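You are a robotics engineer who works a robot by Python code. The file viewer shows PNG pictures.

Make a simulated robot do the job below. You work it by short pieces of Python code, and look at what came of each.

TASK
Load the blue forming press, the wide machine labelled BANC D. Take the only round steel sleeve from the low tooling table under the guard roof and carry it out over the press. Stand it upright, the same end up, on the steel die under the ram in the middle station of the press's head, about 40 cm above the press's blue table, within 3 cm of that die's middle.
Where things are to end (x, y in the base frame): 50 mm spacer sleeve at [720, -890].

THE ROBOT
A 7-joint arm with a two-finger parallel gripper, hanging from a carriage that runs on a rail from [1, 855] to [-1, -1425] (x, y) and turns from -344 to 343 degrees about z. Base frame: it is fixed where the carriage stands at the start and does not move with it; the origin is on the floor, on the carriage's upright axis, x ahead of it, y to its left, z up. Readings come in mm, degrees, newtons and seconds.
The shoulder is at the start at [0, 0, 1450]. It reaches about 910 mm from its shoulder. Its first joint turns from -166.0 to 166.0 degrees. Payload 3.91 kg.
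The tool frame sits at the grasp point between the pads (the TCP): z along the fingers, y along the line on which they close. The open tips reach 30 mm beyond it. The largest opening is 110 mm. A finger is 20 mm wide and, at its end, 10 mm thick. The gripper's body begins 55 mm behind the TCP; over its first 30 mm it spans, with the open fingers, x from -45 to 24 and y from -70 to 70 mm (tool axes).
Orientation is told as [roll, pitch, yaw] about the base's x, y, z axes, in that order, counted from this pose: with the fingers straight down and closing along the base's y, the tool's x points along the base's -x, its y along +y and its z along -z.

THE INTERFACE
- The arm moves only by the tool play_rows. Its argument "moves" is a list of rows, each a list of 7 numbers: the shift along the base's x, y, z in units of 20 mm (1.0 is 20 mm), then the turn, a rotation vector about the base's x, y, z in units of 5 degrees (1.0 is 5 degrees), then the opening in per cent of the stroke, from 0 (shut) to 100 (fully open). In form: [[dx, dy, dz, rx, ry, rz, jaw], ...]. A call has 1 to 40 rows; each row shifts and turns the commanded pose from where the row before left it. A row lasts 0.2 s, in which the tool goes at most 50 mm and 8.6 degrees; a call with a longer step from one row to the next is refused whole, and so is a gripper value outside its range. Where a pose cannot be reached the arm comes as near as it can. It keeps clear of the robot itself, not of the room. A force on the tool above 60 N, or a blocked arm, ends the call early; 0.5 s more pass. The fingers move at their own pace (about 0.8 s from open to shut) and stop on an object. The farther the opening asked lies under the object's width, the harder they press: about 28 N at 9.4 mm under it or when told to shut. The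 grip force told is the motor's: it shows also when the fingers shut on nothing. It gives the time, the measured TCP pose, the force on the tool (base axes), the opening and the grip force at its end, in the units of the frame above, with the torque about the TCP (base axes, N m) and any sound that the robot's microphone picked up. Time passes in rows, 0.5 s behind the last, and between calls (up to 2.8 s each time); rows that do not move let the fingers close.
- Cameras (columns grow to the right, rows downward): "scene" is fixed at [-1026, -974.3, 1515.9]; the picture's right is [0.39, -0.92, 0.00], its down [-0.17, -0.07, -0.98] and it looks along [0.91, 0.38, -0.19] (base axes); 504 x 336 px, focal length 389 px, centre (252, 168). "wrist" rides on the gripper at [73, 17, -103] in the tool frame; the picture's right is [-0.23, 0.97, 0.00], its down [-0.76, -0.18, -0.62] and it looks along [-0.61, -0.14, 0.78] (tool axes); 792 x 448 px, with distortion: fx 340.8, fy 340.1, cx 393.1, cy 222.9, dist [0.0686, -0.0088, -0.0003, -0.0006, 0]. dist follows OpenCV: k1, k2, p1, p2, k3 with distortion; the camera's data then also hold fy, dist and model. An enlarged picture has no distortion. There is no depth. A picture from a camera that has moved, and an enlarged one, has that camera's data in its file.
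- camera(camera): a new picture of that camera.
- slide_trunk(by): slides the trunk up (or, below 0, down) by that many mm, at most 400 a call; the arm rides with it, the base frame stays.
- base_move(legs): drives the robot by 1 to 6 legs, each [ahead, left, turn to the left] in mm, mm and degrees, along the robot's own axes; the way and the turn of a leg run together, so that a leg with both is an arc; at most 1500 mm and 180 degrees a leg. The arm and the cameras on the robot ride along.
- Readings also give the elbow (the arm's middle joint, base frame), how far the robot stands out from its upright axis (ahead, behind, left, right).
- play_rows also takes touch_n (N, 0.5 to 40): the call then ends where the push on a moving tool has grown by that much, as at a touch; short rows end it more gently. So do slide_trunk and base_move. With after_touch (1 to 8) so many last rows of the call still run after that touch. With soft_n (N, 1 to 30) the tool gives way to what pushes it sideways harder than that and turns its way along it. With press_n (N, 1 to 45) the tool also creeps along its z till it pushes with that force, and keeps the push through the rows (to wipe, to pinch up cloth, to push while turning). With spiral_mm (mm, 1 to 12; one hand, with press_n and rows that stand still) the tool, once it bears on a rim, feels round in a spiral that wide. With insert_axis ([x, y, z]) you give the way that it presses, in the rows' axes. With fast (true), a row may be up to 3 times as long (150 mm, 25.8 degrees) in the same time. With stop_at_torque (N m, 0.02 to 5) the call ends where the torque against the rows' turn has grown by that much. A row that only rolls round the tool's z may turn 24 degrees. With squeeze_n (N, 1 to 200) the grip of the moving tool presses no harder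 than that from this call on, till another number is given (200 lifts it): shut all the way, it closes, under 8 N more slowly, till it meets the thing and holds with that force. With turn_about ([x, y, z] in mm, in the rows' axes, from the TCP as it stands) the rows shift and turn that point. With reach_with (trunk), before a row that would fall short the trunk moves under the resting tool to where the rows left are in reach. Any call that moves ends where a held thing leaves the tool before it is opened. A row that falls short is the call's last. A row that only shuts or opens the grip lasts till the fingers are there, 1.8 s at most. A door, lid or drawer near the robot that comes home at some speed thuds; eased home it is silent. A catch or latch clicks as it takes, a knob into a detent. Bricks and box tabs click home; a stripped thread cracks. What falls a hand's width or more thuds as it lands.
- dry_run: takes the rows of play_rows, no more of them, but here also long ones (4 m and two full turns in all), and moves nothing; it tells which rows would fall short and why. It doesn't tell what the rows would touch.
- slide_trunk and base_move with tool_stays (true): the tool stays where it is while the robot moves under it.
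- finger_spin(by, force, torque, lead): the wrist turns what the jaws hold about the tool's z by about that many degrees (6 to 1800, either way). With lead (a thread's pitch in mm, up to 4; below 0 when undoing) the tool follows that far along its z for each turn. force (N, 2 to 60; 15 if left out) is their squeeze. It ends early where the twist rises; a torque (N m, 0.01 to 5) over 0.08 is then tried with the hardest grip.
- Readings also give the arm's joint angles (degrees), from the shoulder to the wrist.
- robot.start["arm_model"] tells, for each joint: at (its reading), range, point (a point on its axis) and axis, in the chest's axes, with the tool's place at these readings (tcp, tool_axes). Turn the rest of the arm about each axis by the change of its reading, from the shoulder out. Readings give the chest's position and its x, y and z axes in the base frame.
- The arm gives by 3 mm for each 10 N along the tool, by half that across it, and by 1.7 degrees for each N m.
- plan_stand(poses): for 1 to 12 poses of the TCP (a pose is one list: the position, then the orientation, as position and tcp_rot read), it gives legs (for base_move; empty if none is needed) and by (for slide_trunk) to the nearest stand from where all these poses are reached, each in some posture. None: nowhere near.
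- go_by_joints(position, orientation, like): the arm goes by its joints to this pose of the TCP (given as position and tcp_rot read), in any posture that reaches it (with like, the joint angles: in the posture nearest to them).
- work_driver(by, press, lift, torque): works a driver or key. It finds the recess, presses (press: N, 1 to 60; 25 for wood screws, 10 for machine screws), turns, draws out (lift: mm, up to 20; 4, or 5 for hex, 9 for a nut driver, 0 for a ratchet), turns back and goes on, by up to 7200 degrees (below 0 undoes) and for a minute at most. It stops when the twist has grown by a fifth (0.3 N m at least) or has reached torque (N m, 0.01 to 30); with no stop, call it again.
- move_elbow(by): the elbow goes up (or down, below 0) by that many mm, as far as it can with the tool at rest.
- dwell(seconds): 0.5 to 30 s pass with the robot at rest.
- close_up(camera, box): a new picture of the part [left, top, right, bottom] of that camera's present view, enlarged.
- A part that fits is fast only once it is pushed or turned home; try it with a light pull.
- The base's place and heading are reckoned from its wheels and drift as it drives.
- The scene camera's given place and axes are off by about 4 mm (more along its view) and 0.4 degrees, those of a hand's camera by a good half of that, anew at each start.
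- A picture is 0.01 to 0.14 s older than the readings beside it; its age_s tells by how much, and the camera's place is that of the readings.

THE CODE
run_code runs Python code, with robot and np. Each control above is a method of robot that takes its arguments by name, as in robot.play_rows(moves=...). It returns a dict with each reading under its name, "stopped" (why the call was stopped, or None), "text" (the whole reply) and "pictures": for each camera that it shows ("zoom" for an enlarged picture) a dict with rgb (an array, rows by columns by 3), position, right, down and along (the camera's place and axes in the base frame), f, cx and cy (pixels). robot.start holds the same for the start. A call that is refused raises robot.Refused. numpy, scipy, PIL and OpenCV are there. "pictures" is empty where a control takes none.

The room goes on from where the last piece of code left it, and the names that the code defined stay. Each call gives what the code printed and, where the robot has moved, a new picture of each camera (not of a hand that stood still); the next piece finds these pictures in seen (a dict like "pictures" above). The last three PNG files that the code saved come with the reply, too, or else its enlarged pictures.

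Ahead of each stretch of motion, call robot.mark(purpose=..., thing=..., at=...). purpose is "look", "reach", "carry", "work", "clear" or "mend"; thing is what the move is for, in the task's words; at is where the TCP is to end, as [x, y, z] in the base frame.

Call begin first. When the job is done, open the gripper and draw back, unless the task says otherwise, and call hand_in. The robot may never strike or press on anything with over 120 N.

Request:
begin()

```text
The code runs in /workdir/runs/start0.
clock: 0.0
position: [363.1, -158.7, 1000.4]
tcp_rot: [0.1, 0.0, 0.0]
force: [0.2, -1.0, -0.1]
wrist_torque: [0.03, 0.0, -0.01]
opening: 110.0
grasp_force: 0.0
joint angles: [12.6, 4.8, 11.6, 109.4, -1.1, -114.1, -24.6]
elbow: [61.8, -19.8, 1094.7]
trunk travel left (down, up): [-372.0, 208.0]
robot x, y, heading: [1.4, 0.1, 0.0]
stands out: [416.0, 94.0, 94.0, 228.0]
chest position: [0.0, 0.3, 1450.0]
chest axes: [[1.0, 0.0, 0.0], [0.0, 1.0, 0.0], [0.0, 0.0, 1.0]]
at 0 s; pictures: scene, wrist
```

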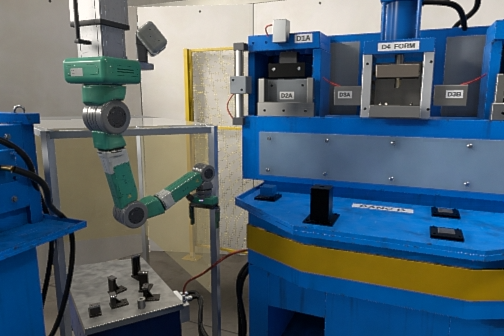

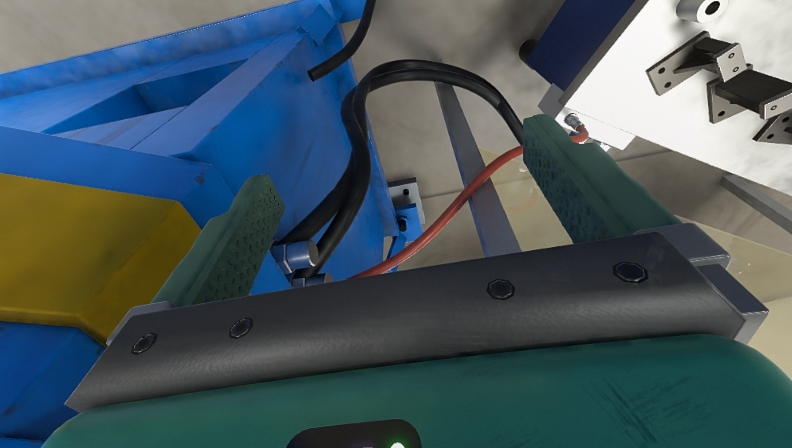

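```python
import json
from PIL import Image
print({k:v for k,v in robot.start.items() if k not in('pictures',)})
for n,p in robot.start['pictures'].items():
    print(n,{k:v for k,v in p.items() if k!='rgb'})
z1=robot.close_up(camera='scene',box=[60,236,210,336])
z2=robot.close_up(camera='scene',box=[340,20,490,120])
z3=robot.close_up(camera='scene',box=[20,90,272,258])
for z in (z1,z2,z3):
    p=z['pictures']['zoom']; print(p['rgb'].shape,{k:v for k,v in p.items() if k!='rgb'})
```

```text
{'stopped': None, 'text': 'clock: 0.0\nposition: [363.1, -158.7, 1000.4]\ntcp_rot: [0.1, 0.0, 0.0]\nforce: [0.2, -1.0, -0.1]\nwrist_torque: [0.03, 0.0, -0.01]\nopening: 110.0\ngrasp_force: 0.0\njoint angles: [12.6, 4.8, 11.6, 109.4, -1.1, -114.1, -24.6]\nelbow: [61.8, -19.8, 1094.7]\ntrunk travel left (down, up): [-372.0, 208.0]\nrobot x, y, heading: [1.4, 0.1, 0.0]\nstands out: [416.0, 94.0, 94.0, 228.0]\nchest position: [0.0, 0.3, 1450.0]\nchest axes: [[1.0, 0.0, 0.0], [0.0, 1.0, 0.0], [0.0, 0.0, 1.0]]', 'clock': 0.0, 'position': [363.1, -158.7, 1000.4], 'tcp_rot': [0.1, 0.0, 0.0], 'force': [0.2, -1.0, -0.1], 'wrist_torque': [0.03, 0.0, -0.01], 'opening': 110.0, 'grasp_force': 0.0, 'joint angles': [12.6, 4.8, 11.6, 109.4, -1.1, -114.1, -24.6], 'elbow': [61.8, -19.8, 1094.7], 'trunk travel left (down, up)': [-372.0, 208.0], 'robot x, y, heading': [1.4, 0.1, 0.0], 'stands out': [416.0, 94.0, 94.0, 228.0], 'chest position': [0.0, 0.3, 1450.0], 'chest axes': [[1.0, 0.0, 0.0], [0.0, 1.0, 0.0], [0.0, 0.0, 1.0]], 'arm_model': {'at': [12.58, 4.8, 11.59, 109.43, -1.05, -114.14, -24.56], 'range': [[-164.0, 164.0], [-66.0, 124.0], [-147.0, 147.0], [2.0, 147.0], [-164.0, 164.0], [-115.0, 115.0], [-172.0, 172.0]], 'point': [[0.0, 0.0, 102.8], [0.0, 0.0, 0.0], [8.7, -1.9, -106.3], [63.2, -21.8,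 -351.3], [168.9, -69.4, -340.4], [363.3, -158.2, -244.7], [363.3, -158.2, -314.7]], 'axis': [[0.0, 0.0, -1.0], [-0.2177, -0.976, 0.0], [0.0817, -0.0182, -0.9965], [-0.4086, -0.9125, -0.0168], [0.8301, -0.3792, 0.4089], [-0.4155, -0.9096, -0.0001], [0.0, 0.0001, -1.0]], 'slides': [False, False, False, False, False, False, False], 'tcp': [363.3, -158.2, -449.7], 'tool_axes': [[-1.0, 0.0, 0.0], [0.0, 1.0, 0.0001], [0.0, 0.0001, -1.0]]}}
scene {'position': array([-1026. ,  -974.3,  1515.9]), 'right': array([ 0.3884, -0.9215,  0.    ]), 'down': array([-0.1716, -0.0723, -0.9825]), 'along': array([ 0.9054,  0.3816, -0.1862]), 'f': 389.3, 'cx': 252.0, 'cy': 168.0, 'age_s': 0.014}
wrist {'position': array([ 289.8, -142. , 1100.7]), 'right': array([0.2274, 0.9739, 0.0017]), 'down': array([ 0.7611, -0.1788,  0.6235]), 'along': array([ 0.6074, -0.1405, -0.7819]), 'f': 340.8, 'cx': 393.1, 'cy': 222.9, 'fy': 340.1, 'dist': array([ 0.0686, -0.0088, -0.0003, -0.0006,  0.    ]), 'model': 'radial', 'age_s': 0.039}
(336, 504, 3) {'position': array([-1026. ,  -974.3,  1515.9]), 'right': array([ 0.3884, -0.9215,  0.    ]), 'down': array([-0.1716, -0.0723, -0.9825]), 'along': array([ 0.9054,  0.3816, -0.1862]), 'f': 1307.9, 'cx': 645.1, 'cy': -228.5, 'age_s': 0.014}
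(336, 504, 3) {'position': array([-1026. ,  -974.3,  1515.9]), 'right': array([ 0.3884, -0.9215,  0.    ]), 'down': array([-0.1716, -0.0723, -0.9825]), 'along': array([ 0.9054,  0.3816, -0.1862]), 'f': 1307.9, 'cx': -295.7, 'cy': 497.3, 'age_s': 0.014}
(336, 504, 3) {'position': array([-1026. ,  -974.3,  1515.9]), 'right': array([ 0.3884, -0.9215,  0.    ]), 'down': array([-0.1716, -0.0723, -0.9825]), 'along': array([ 0.9054,  0.3816, -0.1862]), 'f': 778.5, 'cx': 464.0, 'cy': 156.0, 'age_s': 0.014}
at 0 s; pictures: 002_zoom.png, 003_zoom.png, 004_zoom.png
```

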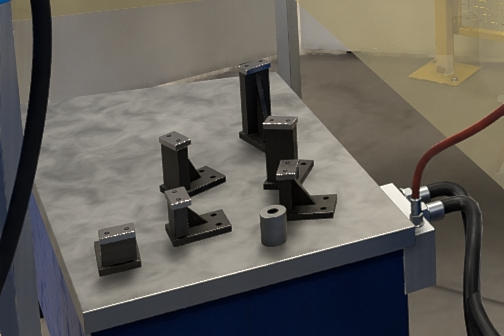

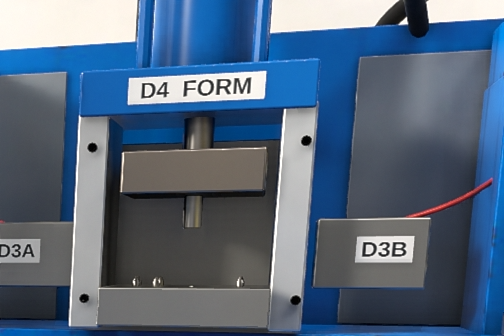

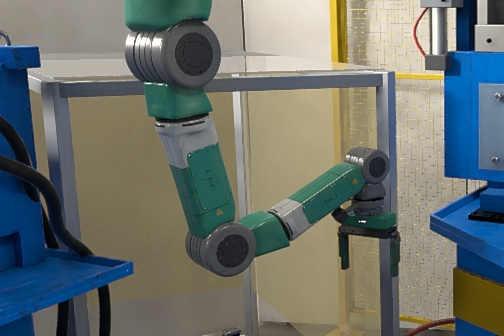

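```python
import cv2
def zoom(cam,box,name=None,scale=2):
    z=robot.close_up(camera=cam,box=box)['pictures']['zoom']
    if name:
        im=Image.fromarray(z['rgb']); im=im.resize((im.width*scale,im.height*scale),Image.LANCZOS); im.save(name)
    return z
def ray(p,u,v):
    if 'dist' in p and p.get('dist') is not None:
        K=np.array([[p['f'],0,p['cx']],[0,p.get('fy',p['f']),p['cy']],[0,0,1]])
        x,y=cv2.undistortPoints(np.array([[[u,v]]],float),K,np.array(p['dist'],float))[0,0]
    else:
        x=(u-p['cx'])/p['f']; y=(v-p['cy'])/p.get('fy',p['f'])
    d=np.array(p['right'])*x+np.array(p['down'])*y+np.array(p['along'])
    return np.array(p['position'],float),d/np.linalg.norm(d)
def proj(p,X):
    d=np.array(X,float)-p['position']; x=d@p['right']/(d@p['along']); y=d@p['down']/(d@p['along'])
    if 'dist' in p and p.get('dist') is not None:
        k1,k2,p1,p2,k3=p['dist']; r2=x*x+y*y; s=1+k1*r2+k2*r2*r2
        x,y=x*s+2*p1*x*y+p2*(r2+2*x*x), y*s+p1*(r2+2*y*y)+2*p2*x*y
    return np.array([p['cx']+p['f']*x,p['cy']+p.get('fy',p['f'])*y])
def tri(*rays):
    A=np.zeros((3,3));b=np.zeros(3)
    for o,d in rays:
        M=np.eye(3)-np.outer(d,d);A+=M;b+=M@o
    X=np.linalg.solve(A,b)
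    return X,[round(float(np.linalg.norm(np.cross(X-o,d))),1) for o,d in rays]
def onplane(r,ax,val):
    o,d=r; return o+d*(val-o[ax])/d[ax]
np.set_printoptions(precision=1,suppress=True)
zs=zoom('scene',[110,270,194,326],'a.png')
zw=zoom('wrist',[640,0,792,86],'b.png',1)
zd=zoom('scene',[354,60,438,116],'c.png')
for p in (zs,zw,zd): print(p['rgb'].shape,{k:v for k,v in p.items() if k in('f','cx','cy','fy','dist')})
```

```text
(336, 504, 3) {'f': 2335.6, 'cx': 852.0, 'cy': -612.0}
(447, 792, 3) {'f': 1798.8, 'cx': -1204.2, 'cy': 1120.1}
(336, 504, 3) {'f': 2335.6, 'cx': -612.0, 'cy': 648.0}
at 0 s; pictures: a.png, b.png, c.png
```

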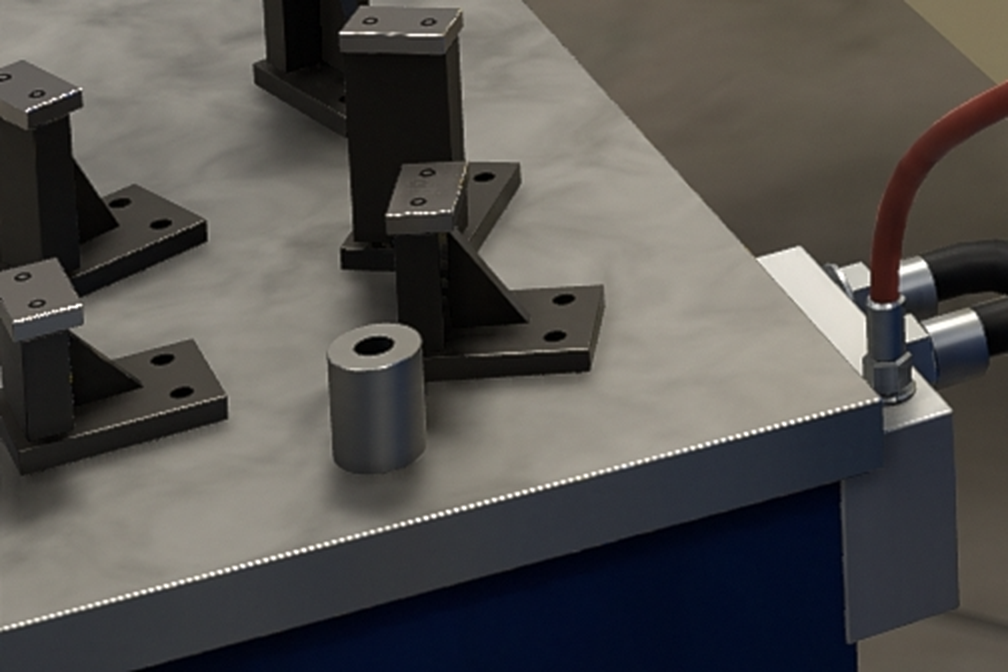

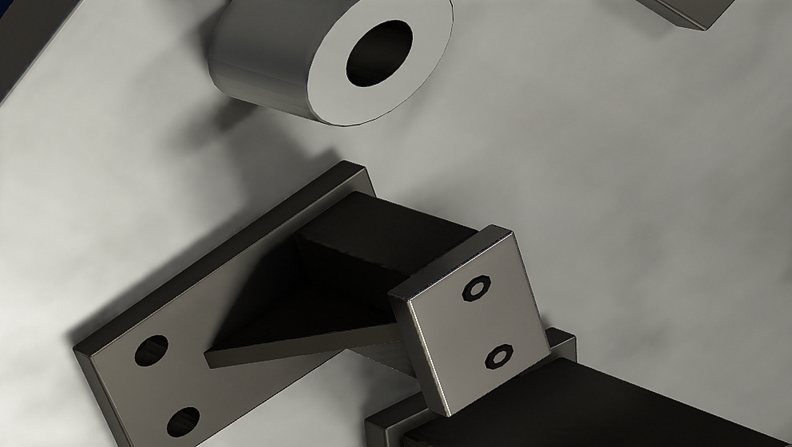

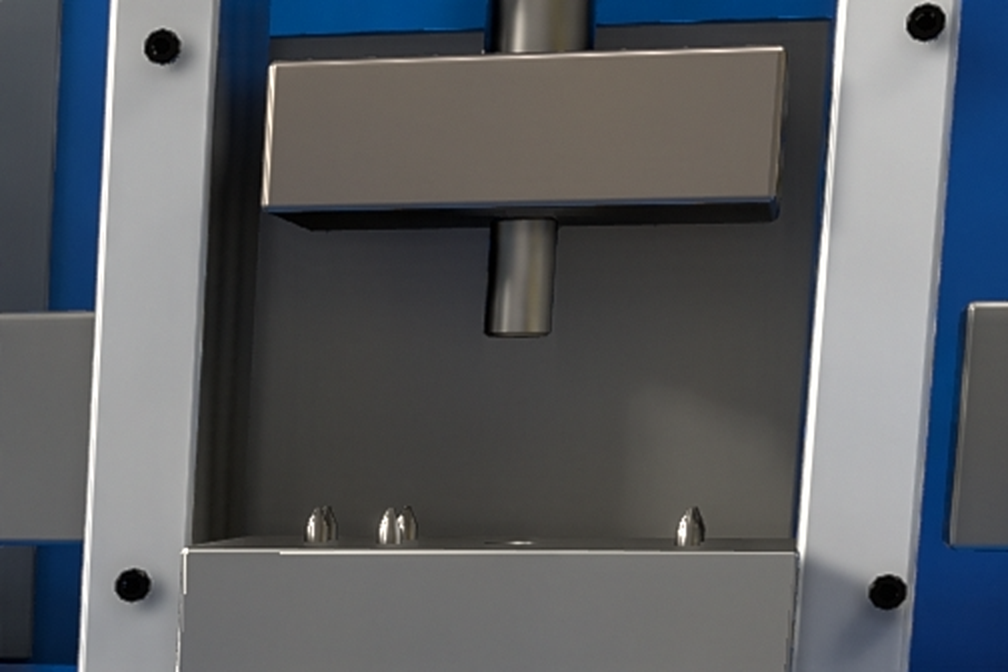

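```python
S=robot.start['pictures']['scene']; W0=robot.start['pictures']['wrist']
def r2(p,u,v): return ray(p,u/2,v/2)
print('sleeve top',tri(r2(zs,374,346),ray(zw,379,53)))
print('bracket top holes',tri(r2(zs,418,202),ray(zw,476,288)),tri(r2(zs,427,173),ray(zw,499,357)))
print('bracket base holes',tri(r2(zs,555,336),ray(zw,151,350)),tri(r2(zs,563,299),ray(zw,183,422)))
print('die hole',onplane(r2(zd,515,543),0,720))
print('punch bottom',onplane(r2(zd,518,334),0,720))
print('punch top',onplane(r2(zd,523,220),0,720))
for u,v in[(186,549),(797,553),(265,207),(778,199),(272,63),(783,47)]:
    print((u,v),[onplane(r2(zd,u,v),0,x) for x in (640,660,680)])
za=zoom('scene',[220,0,504,190],'a.png')
zb=zoom('scene',[220,130,504,320],'b.png')
zc=zoom('scene',[0,110,339,336],'c.png')
```

```text
sleeve top (array([491.5, 310.5, 454.7]), [8.3, 8.3])
bracket top holes (array([560.6, 339. , 484.4]), [8.6, 8.6]) (array([585.8, 353.8, 483.8]), [8.7, 8.7])
bracket base holes (array([589.3, 289. , 412.7]), [8.3, 8.3]) (array([620.1, 307.2, 411.7]), [8.2, 8.2])
die hole [ 720.  -893.  1470.8]
punch bottom [ 720.  -889.3 1541.9]
punch top [ 720.  -888.4 1580.1]
(186, 549) [array([ 640. , -791.8, 1469.8]), array([ 660. , -789.6, 1469.2]), array([ 680. , -787.5, 1468.7])]
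(797, 553) [array([ 640. , -982.8, 1470.6]), array([ 660. , -982.9, 1470.1]), array([ 680. , -983. , 1469.5])]
(265, 207) [array([ 640. , -811.1, 1582.7]), array([ 660. , -809.2, 1583.5]), array([ 680. , -807.2, 1584.3])]
(778, 199) [array([ 640. , -968.8, 1582.6]), array([ 660. , -968.8, 1583.4]), array([ 680. , -968.7, 1584.2])]
(272, 63) [array([ 640. , -810.7, 1629.2]), array([ 660. , -808.7, 1630.6]), array([ 680. , -806.8, 1632. ])]
(783, 47) [array([ 640. , -966.8, 1629.9]), array([ 660. , -966.8, 1631.3]), array([ 680. , -966.7, 1632.6])]
at 0 s; pictures: a.png, b.png, c.png
```

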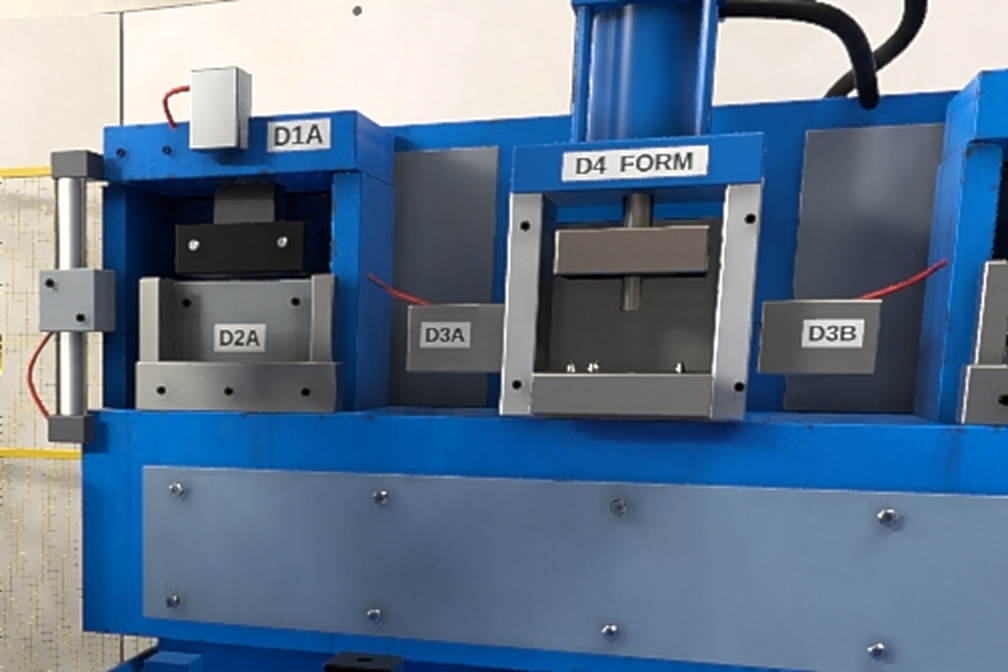

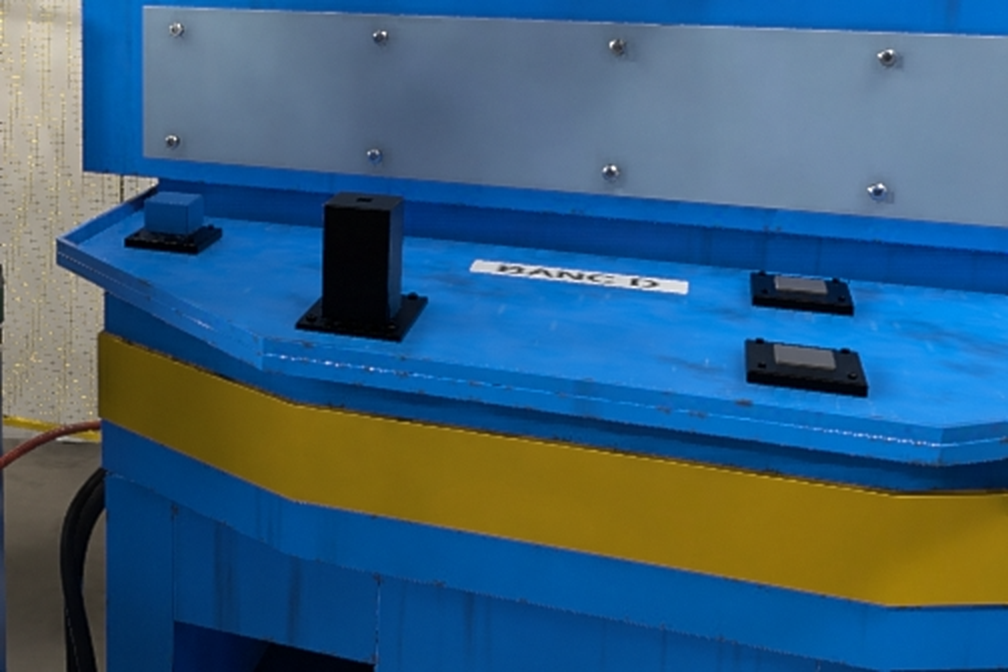

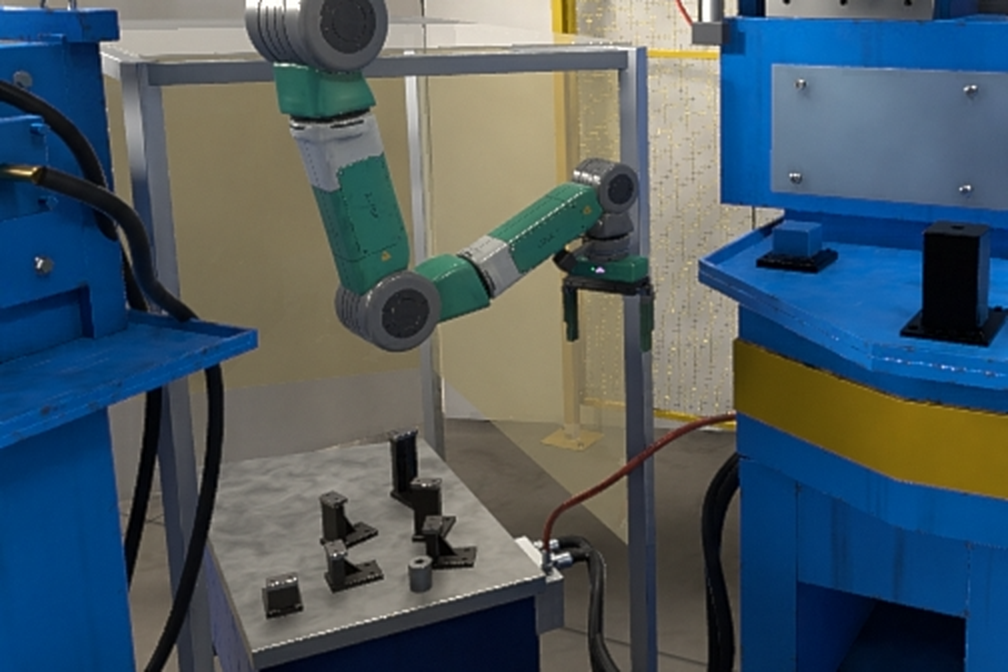

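```python
Z1=z1['pictures']['zoom']
for n,(u,v) in dict(c_near=(85,313),c_right=(415,225),c_far=(275,72),left_edge=(33,185),sleeve_bot=(274,240)).items():
    print(n,onplane(ray(Z1,u,v),2,403))
for n,(u,v) in dict(b1a=(100,276),b1b=(141,266),b2a=(173,246),b2b=(231,231),b3a=(175,203),b3b=(225,181),b4a=(333,217),b5=(264,189),b6=(240,137)).items():
    print(n,onplane(ray(Z1,u,v),2,403))
zw2=zoom('wrist',[380,0,792,233],'a.png',1)
ze=zoom('scene',[20,100,146,184],'b.png')
zf=zoom('scene',[120,100,246,184],'c.png')
```

```text
c_near [227.7 426.3 403. ]
c_right [616.4 121.2 403. ]
c_far [1016.6  716.2  403. ]
left_edge [473.4 795.3 403. ]
sleeve_bot [491.4 302.  403. ]
b1a [307.7 478.4 403. ]
b1b [352.6 441.5 403. ]
b2a [415.7 436.7 403. ]
b2b [486.4 382.8 403. ]
b3a [520.5 528.1 403. ]
b3b [612.2 501.7 403. ]
b4a [585.6 258.3 403. ]
b5 [616.  421.8 403. ]
b6 [754.4 588.  403. ]
at 0 s; pictures: a.png, b.png, c.png
```

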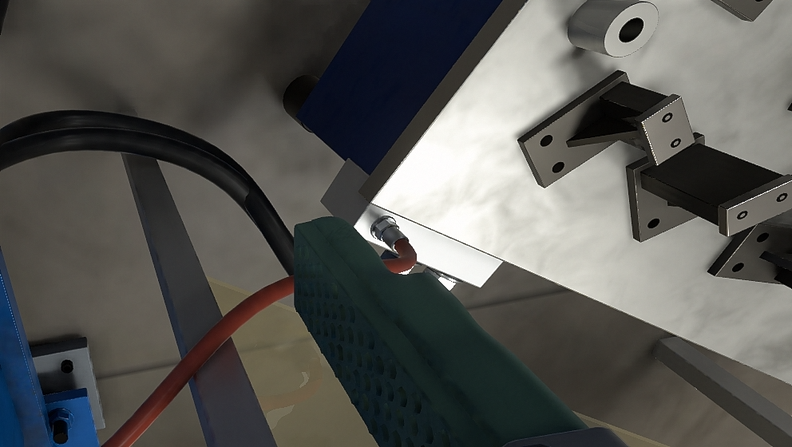

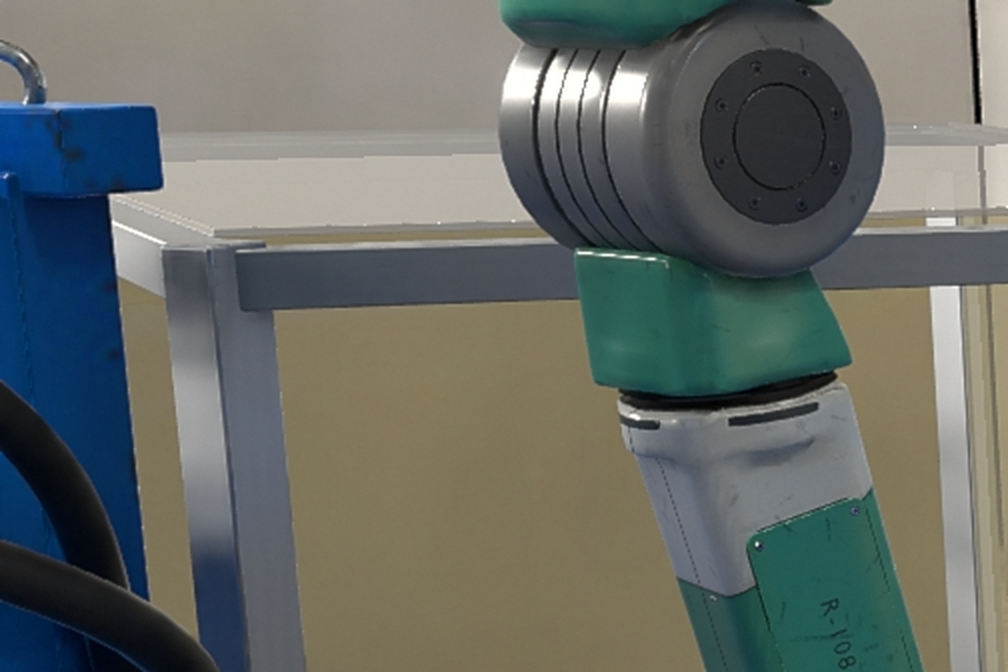

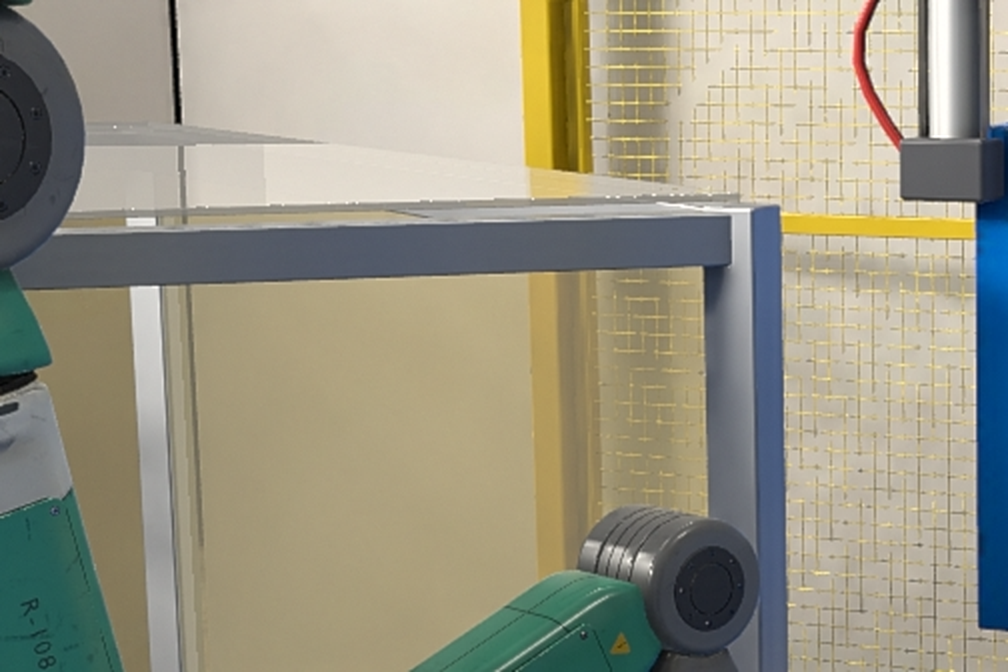

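```python
print('post foot',onplane(ray(zw2,125,108),2,0))
print('rear post foot',onplane(ray(zw2,665,345),2,0))
print('table corner',tri(ray(zw2,370,202),r2(zs,880,402)))
print('table edge',onplane(ray(zw2,370,202),2,403),onplane(ray(zw2,527,2),2,403),onplane(ray(zw2,790,384),2,403))
# right post : vertical line; intersect horizontal bearings
def hint(ra,rb):
    (o1,d1),(o2,d2)=ra,rb
    t=np.linalg.solve(np.array([d1[:2],-d2[:2]]).T,(o2-o1)[:2]); return o1+d1*t[0],o2+d2*t[1]
print('right post',hint(r2(zf,745,208),ray(zw2,240,440)))
zt=hint(r2(zf,745,208),ray(zw2,240,440))[0][2]
for z in (zt-20,zt,zt+20):
    print(z,'left post',onplane(r2(ze,215,248),2,z),'right',onplane(r2(zf,745,208),2,z),'left side',onplane(r2(ze,112,222),2,z))
print('press table',[onplane(r2(zb,u,v),2,1070) for u,v in[(57,240),(262,345),(943,432),(363,325),(175,243),(805,370)]])
print('post top', onplane(r2(zb,363,200),0,onplane(r2(zb,363,318),2,1070)[0]))
zg=zoom('scene',[160,150,244,240],'a.png')
zh=zoom('scene',[40,0,220,120],'b.png')
zi=zoom('scene',[0,200,204,336],'c.png')
```

```text
post foot [568.2 -74.9   0. ]
rear post foot [1222.2  870.5    0. ]
table corner (array([623.4, 135.3, 393.3]), [6.8, 6.8])
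table edge [615.8 137.7 403. ] [461.1 260.6 403. ] [981.1 674.3 403. ]
right post (array([ 638.5,  -68.9, 1365.1]), array([638.5, -68.9, 711.5]))
1345.0879085473512 left post [ 293.6  634.3 1345.1] right [ 859.3   51.1 1345.1] left side [ 398.5  852.9 1345.1]
1365.0879085473512 left post [ 139.1  445.9 1365.1] right [ 638.5  -68.9 1365.1] left side [ 231.7  639.  1365.1]
1385.0879085473512 left post [ -15.4  257.6 1385.1] right [ 417.8 -189.  1385.1] left side [  64.9  425.  1385.1]
press table [array([ 466.3, -265. , 1070. ]), array([ 193.3, -612.1, 1070. ]), array([  206.2, -1183.5,  1070. ]), array([ 290.2, -688.1, 1070. ]), array([ 509.9, -404.5, 1070. ]), array([  320.8, -1089.3,  1070. ])]
post top [ 312.1 -678.9 1193.3]
at 0 s; pictures: a.png, b.png, c.png
```

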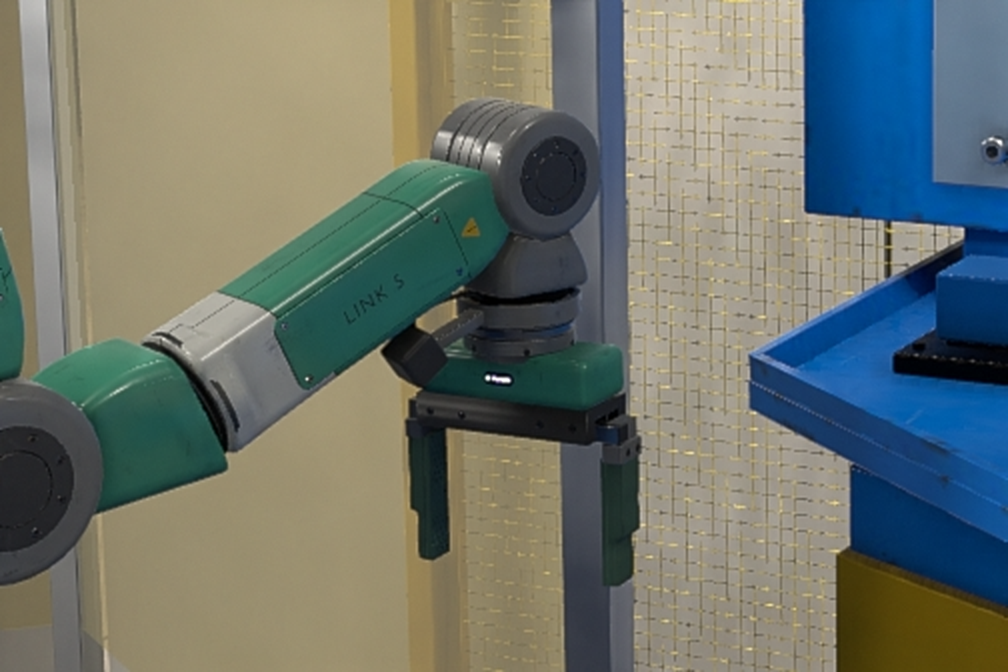

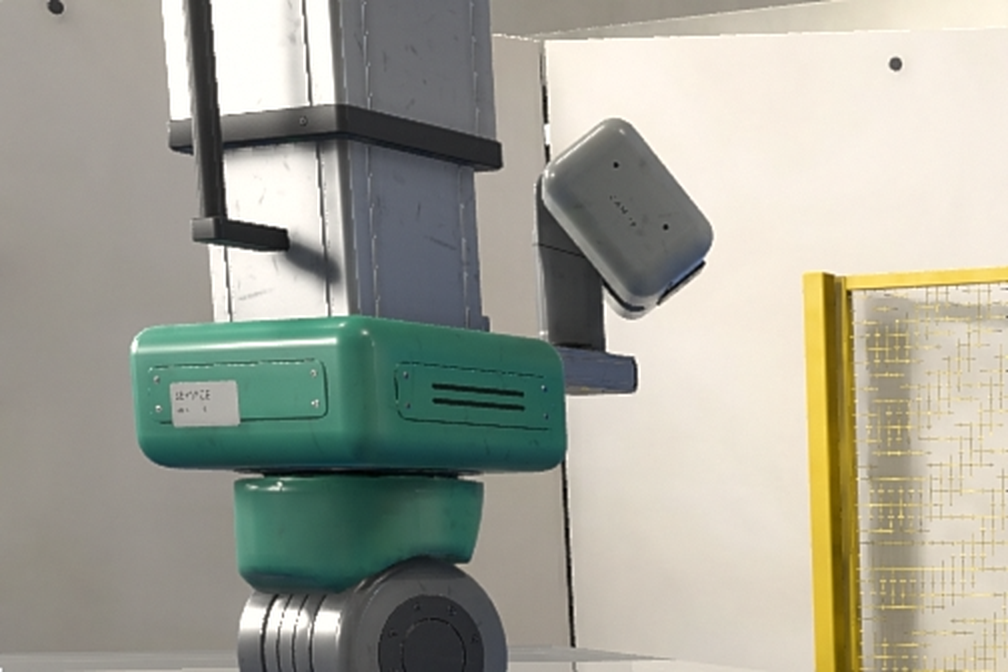

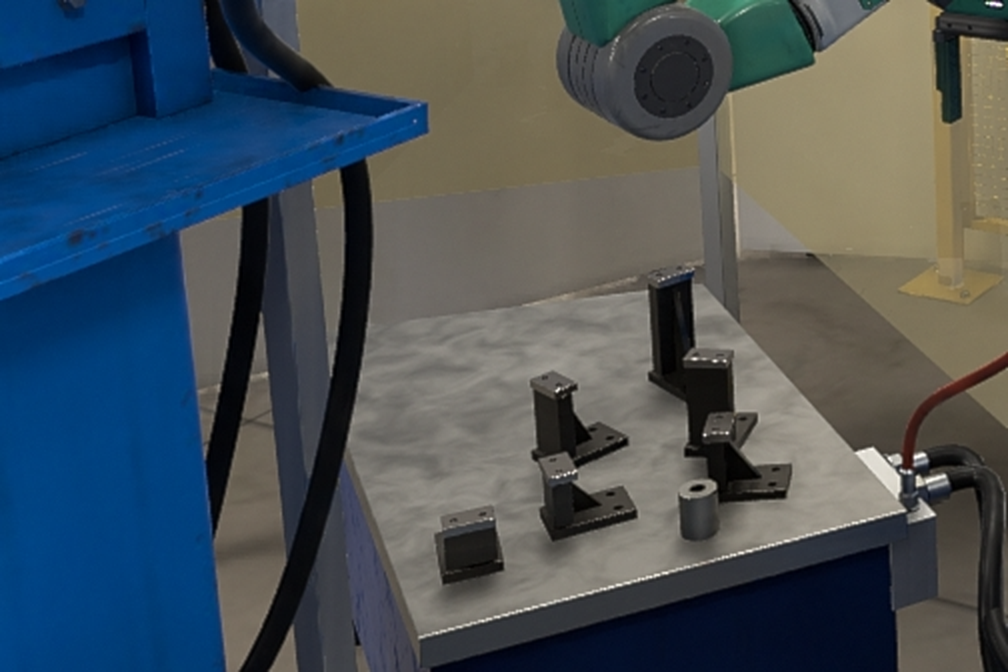

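```python
zj=zoom('scene',[0,190,126,274],'a.png')
zk=zoom('scene',[0,100,180,220],'b.png')
zl=zoom('scene',[0,252,126,336],'c.png')
for z in (1000,1050,1100,1150,1200,1250):
    print(z,[onplane(r2(zi,u,v),2,z) for u,v in[(427,102),(215,70),(0,265)]])
```

```text
1000 [array([ 133.1,  260.5, 1000. ]), array([ 127.6,  502.3, 1000. ]), array([-236. ,  259.5, 1000. ])]
1050 [array([  20.8,  140.9, 1050. ]), array([  15.8,  359.2, 1050. ]), array([-312.5,  139.9, 1050. ])]
1100 [array([ -91.6,   21.2, 1100. ]), array([ -96. ,  216.1, 1100. ]), array([-389.1,   20.3, 1100. ])]
1150 [array([-203.9,  -98.5, 1150. ]), array([-207.8,   73. , 1150. ]), array([-465.7,  -99.3, 1150. ])]
1200 [array([-316.3, -218.2, 1200. ]), array([-319.6,  -70.1, 1200. ]), array([-542.2, -218.8, 1200. ])]
1250 [array([-428.6, -337.9, 1250. ]), array([-431.4, -213.2, 1250. ]), array([-618.8, -338.4, 1250. ])]
at 0 s; pictures: a.png, b.png, c.png
```

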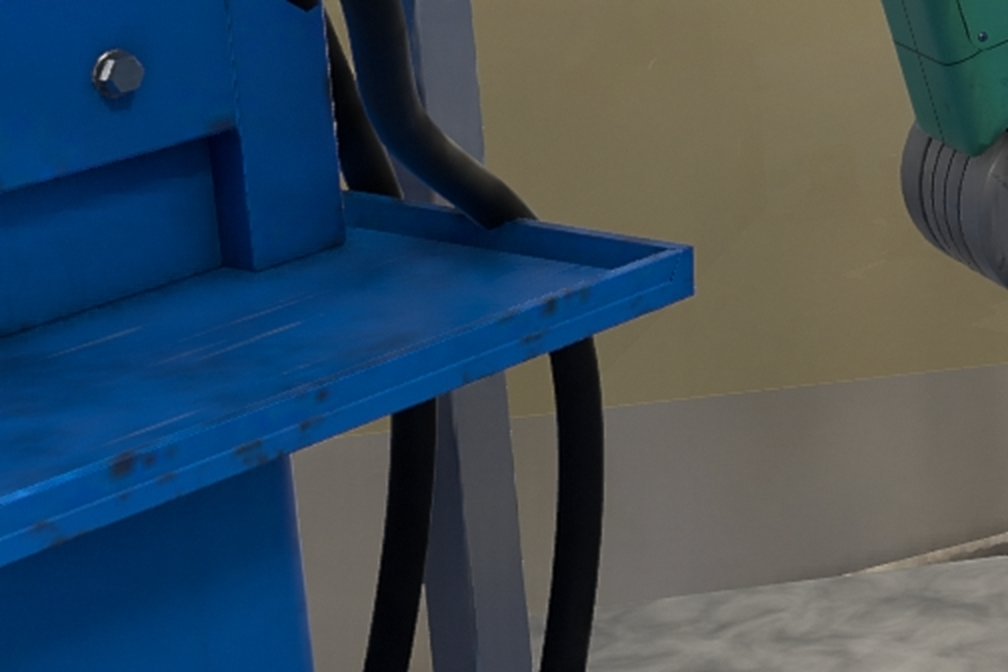

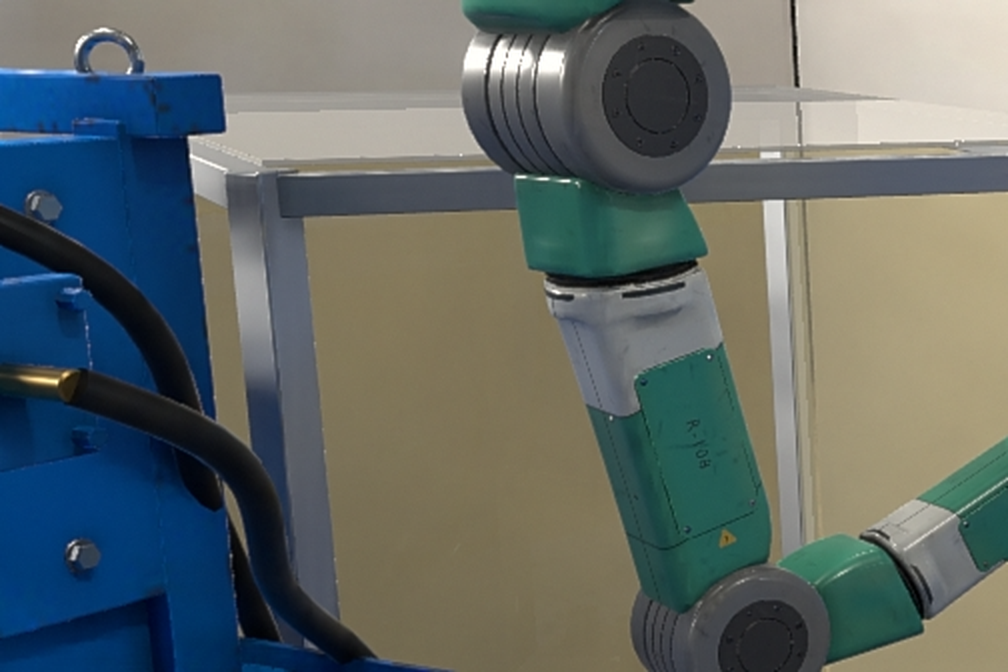

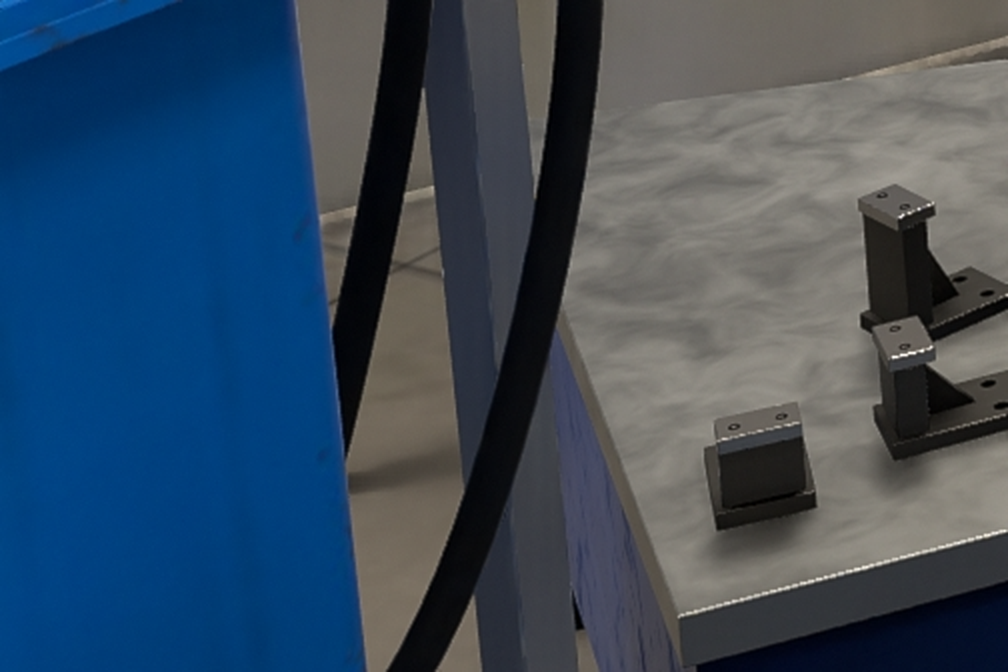

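```python
from PIL import ImageDraw
from scipy.spatial.transform import Rotation as Rot
zm=zoom('scene',[162,172,246,228])
im=Image.fromarray(zm['rgb']).resize((1512,1008),Image.LANCZOS); dr=ImageDraw.Draw(im)
R0=np.diag([-1.,1,-1]); P0=np.array(robot.start['position'])
def box(dr,p,P,R,xr,yr,zr,s,col):
    import itertools
    cs=list(itertools.product(xr,yr,zr))
    for a in cs:
        for b in cs:
            if a<b and sum(i!=j for i,j in zip(a,b))==1:
                dr.line([tuple(proj(p,P+R@np.array(a))*s),tuple(proj(p,P+R@np.array(b))*s)],fill=col,width=1)
box(dr,zm,P0,R0,(-45,24),(-70,70),(-85,-55),3,'red')
box(dr,zm,P0,R0,(-10,10),(55,65),(-55,30),3,'yellow')
box(dr,zm,P0,R0,(-10,10),(-65,-55),(-55,30),3,'yellow')
c=proj(zm,P0+R0@np.array([73,17,-103]))*3; dr.ellipse([c[0]-4,c[1]-4,c[0]+4,c[1]+4],outline='cyan')
im.save('a.png')
zn=zoom('scene',[366,70,399,92]); Image.fromarray(np.clip((zn['rgb']/255.)**0.6*300,0,255).astype('uint8')).resize((1008,672),Image.LANCZOS).save('b.png')
zo=zoom('scene',[366,92,399,114]); Image.fromarray(np.clip((zo['rgb']/255.)**0.7*330,0,255).astype('uint8')).resize((1008,672),Image.LANCZOS).save('c.png')
for p in (zn,zo): print(p['rgb'].shape,p['f'],p['cx'],p['cy'])
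```

```text
(336, 504, 3) 5945.2 -1741.1 1496.7
(336, 504, 3) 5945.2 -1741.1 1160.7
at 0 s; pictures: a.png, b.png, c.png
```

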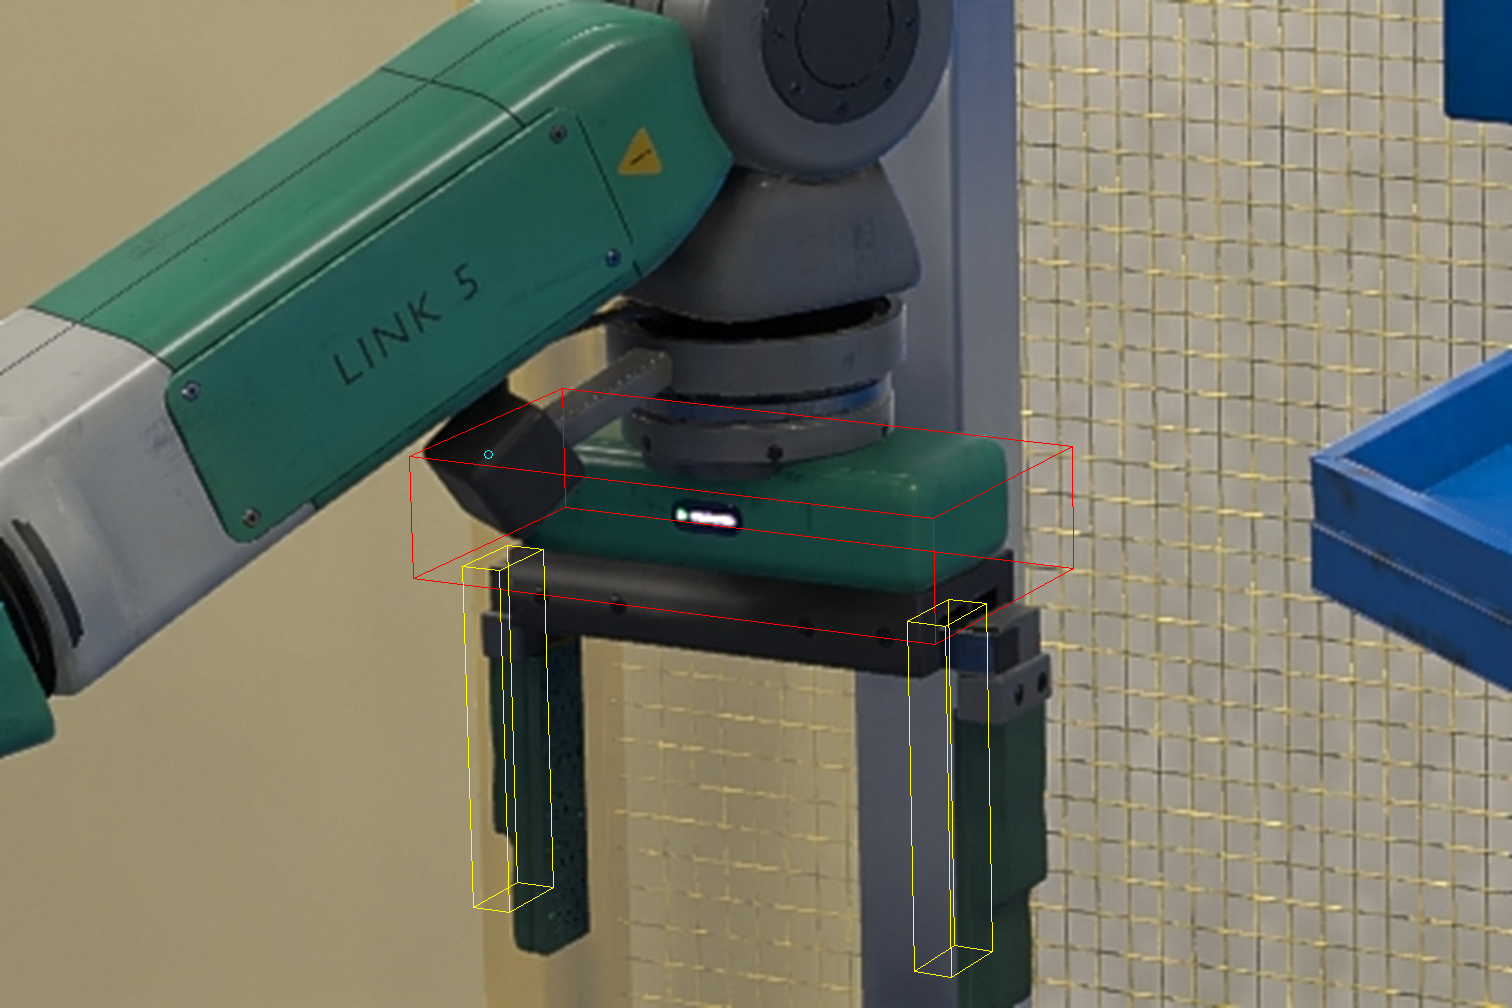

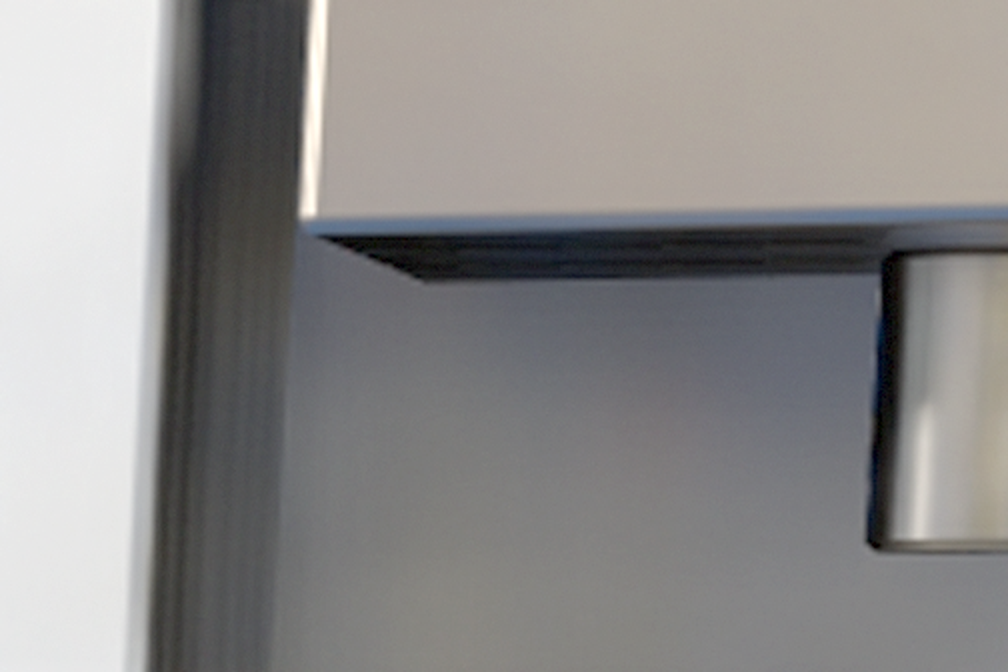

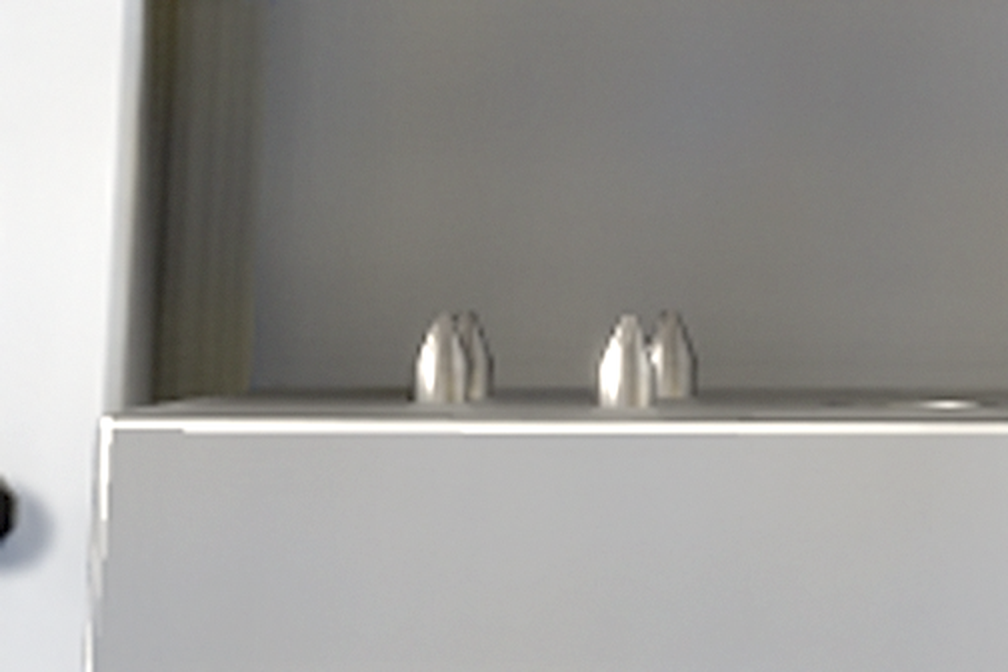

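```python
from scipy.optimize import least_squares
def corr(p,w,t):
    q=dict(p); Rm=Rot.from_rotvec(np.radians(w)).as_matrix()
    for k in('right','down','along'): q[k]=Rm@np.array(p[k])
    q['position']=np.array(p['position'])+t; return q
pairs=[((zs,374/2,346/2),(zw,379,53)),((zs,418/2,202/2),(zw,476,288)),((zs,427/2,173/2),(zw,499,357)),((zs,555/2,336/2),(zw,151,350)),((zs,563/2,299/2),(zw,183,422))]
known=[(P0+R0@np.array([-10,55,30]),(zm,590/3,931/3)),(P0+R0@np.array([10,55,30]),(zm,548/3,957/3))]
def res(x):
    r=list(x[0:3]/0.25)+list(x[3:6]/3)+list(x[6:9]/0.15)+list(x[9:12]/1.5)
    for a,b in pairs:
        (o1,d1)=ray(corr(a[0],x[0:3],x[3:6]),*a[1:]);(o2,d2)=ray(corr(b[0],x[6:9],x[9:12]),*b[1:])
        n=np.cross(d1,d2); r.append((o2-o1)@n/np.linalg.norm(n)/1.0)
    for X,a in known: r+=list((proj(corr(a[0],x[0:3],x[3:6]),X)-a[1:])/1.5)
    r.append((onplane(r2(corr(zd,x[0:3],x[3:6]),515,543),0,720)[1]+890)/3)
    return r
sol=least_squares(res,np.zeros(12)); cx=sol.x; print(np.round(cx,2).tolist(),np.array(res(cx)))
CS=lambda p:corr(p,cx[0:3],cx[3:6]); CW=lambda p:corr(p,cx[6:9],cx[9:12])
for a,b in pairs: print(tri(ray(CS(a[0]),*a[1:]),ray(CW(b[0]),*b[1:])))
top=tri(ray(CS(zs),374/2,346/2),ray(CW(zw),379,53))[0]
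print('corner',tri(ray(CW(zw2),370,202),r2(CS(zs),880,402)))
print('die',onplane(r2(CS(zd),515,543),0,720),'punch',onplane(r2(CS(zd),518,336),0,720),'ram',onplane(r2(CS(zd),523,220),0,710))
# overlay of a 40 x 50 cylinder
im=Image.fromarray(zs['rgb']).resize((1512,1008),Image.LANCZOS); dr=ImageDraw.Draw(im)
for dz in(0,-50):
    dr.line([tuple(proj(CS(zs),top+[20*np.cos(a),20*np.sin(a),dz])*3) for a in np.linspace(0,2*np.pi,60)],fill='red')
im.crop((400,430,760,760)).resize((900,825),Image.LANCZOS).save('a.png')
def Rtool(head,tilt): # tilt: degrees below level
    return Rot.from_euler('z',head,degrees=True).as_matrix()@Rot.from_euler('y',-(90-tilt),degrees=True).as_matrix()@R0
AM=robot.start['arm_model']
def fk(q):
    T=np.eye(4); pts=[]
    for i in range(7):
        p=np.array(AM['point'][i]);a=np.array(AM['axis'][i]);pts.append(T[:3,:3]@p+T[:3,3])
        Rm=Rot.from_rotvec(a/np.linalg.norm(a)*np.radians(q[i]-AM['at'][i])).as_matrix()
        M=np.eye(4);M[:3,:3]=Rm;M[:3,3]=p-Rm@p;T=T@M
    return T[:3,:3]@np.array(AM['tcp'])+T[:3,3],T[:3,:3]@np.array(AM['tool_axes']).T,pts
for j4 in (2,10,20,30,40): print(j4,np.linalg.norm(fk([0,0,0,j4,0,0,0])[2][5]),fk([0,0,0,j4,0,0,0])[2][3])
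```

```text
[0.38, -0.14, 0.16, -1.5, 0.64, 1.56, 0.01, -0.0, -0.01, 0.02, 0.02, 0.1] [ 1.5 -0.6  0.7 -0.5  0.2  0.5  0.  -0.  -0.   0.   0.   0.1 -0.2 -0.1
  0.   0.3 -0.  -0.1  0.  -0.4 -0.2  1. ]
(array([485.5, 310.2, 468.9]), [0.1, 0.1])
(array([553.2, 337.7, 499.2]), [0.0, 0.0])
(array([577.9, 352.1, 498.9]), [0.0, 0.0])
(array([579.7, 286.4, 430.7]), [0.1, 0.1])
(array([609.5, 303.9, 430.4]), [0.0, 0.0])
corner (array([610.4, 132.7, 415.2]), [0.3, 0.3])
die [ 720.  -887.  1477.2] punch [ 720.  -883.8 1547.7] ram [ 710.  -883.7 1586.3]
2 701.2483195569057 [  37.6    0.  -355.6]
10 703.9223488713588 [  37.6    0.  -355.6]
20 702.4435136093844 [  37.6    0.  -355.6]
30 695.6200158742673 [  37.6    0.  -355.6]
40 683.5038271364718 [  37.6    0.  -355.6]
at 0 s; pictures: a.png
```

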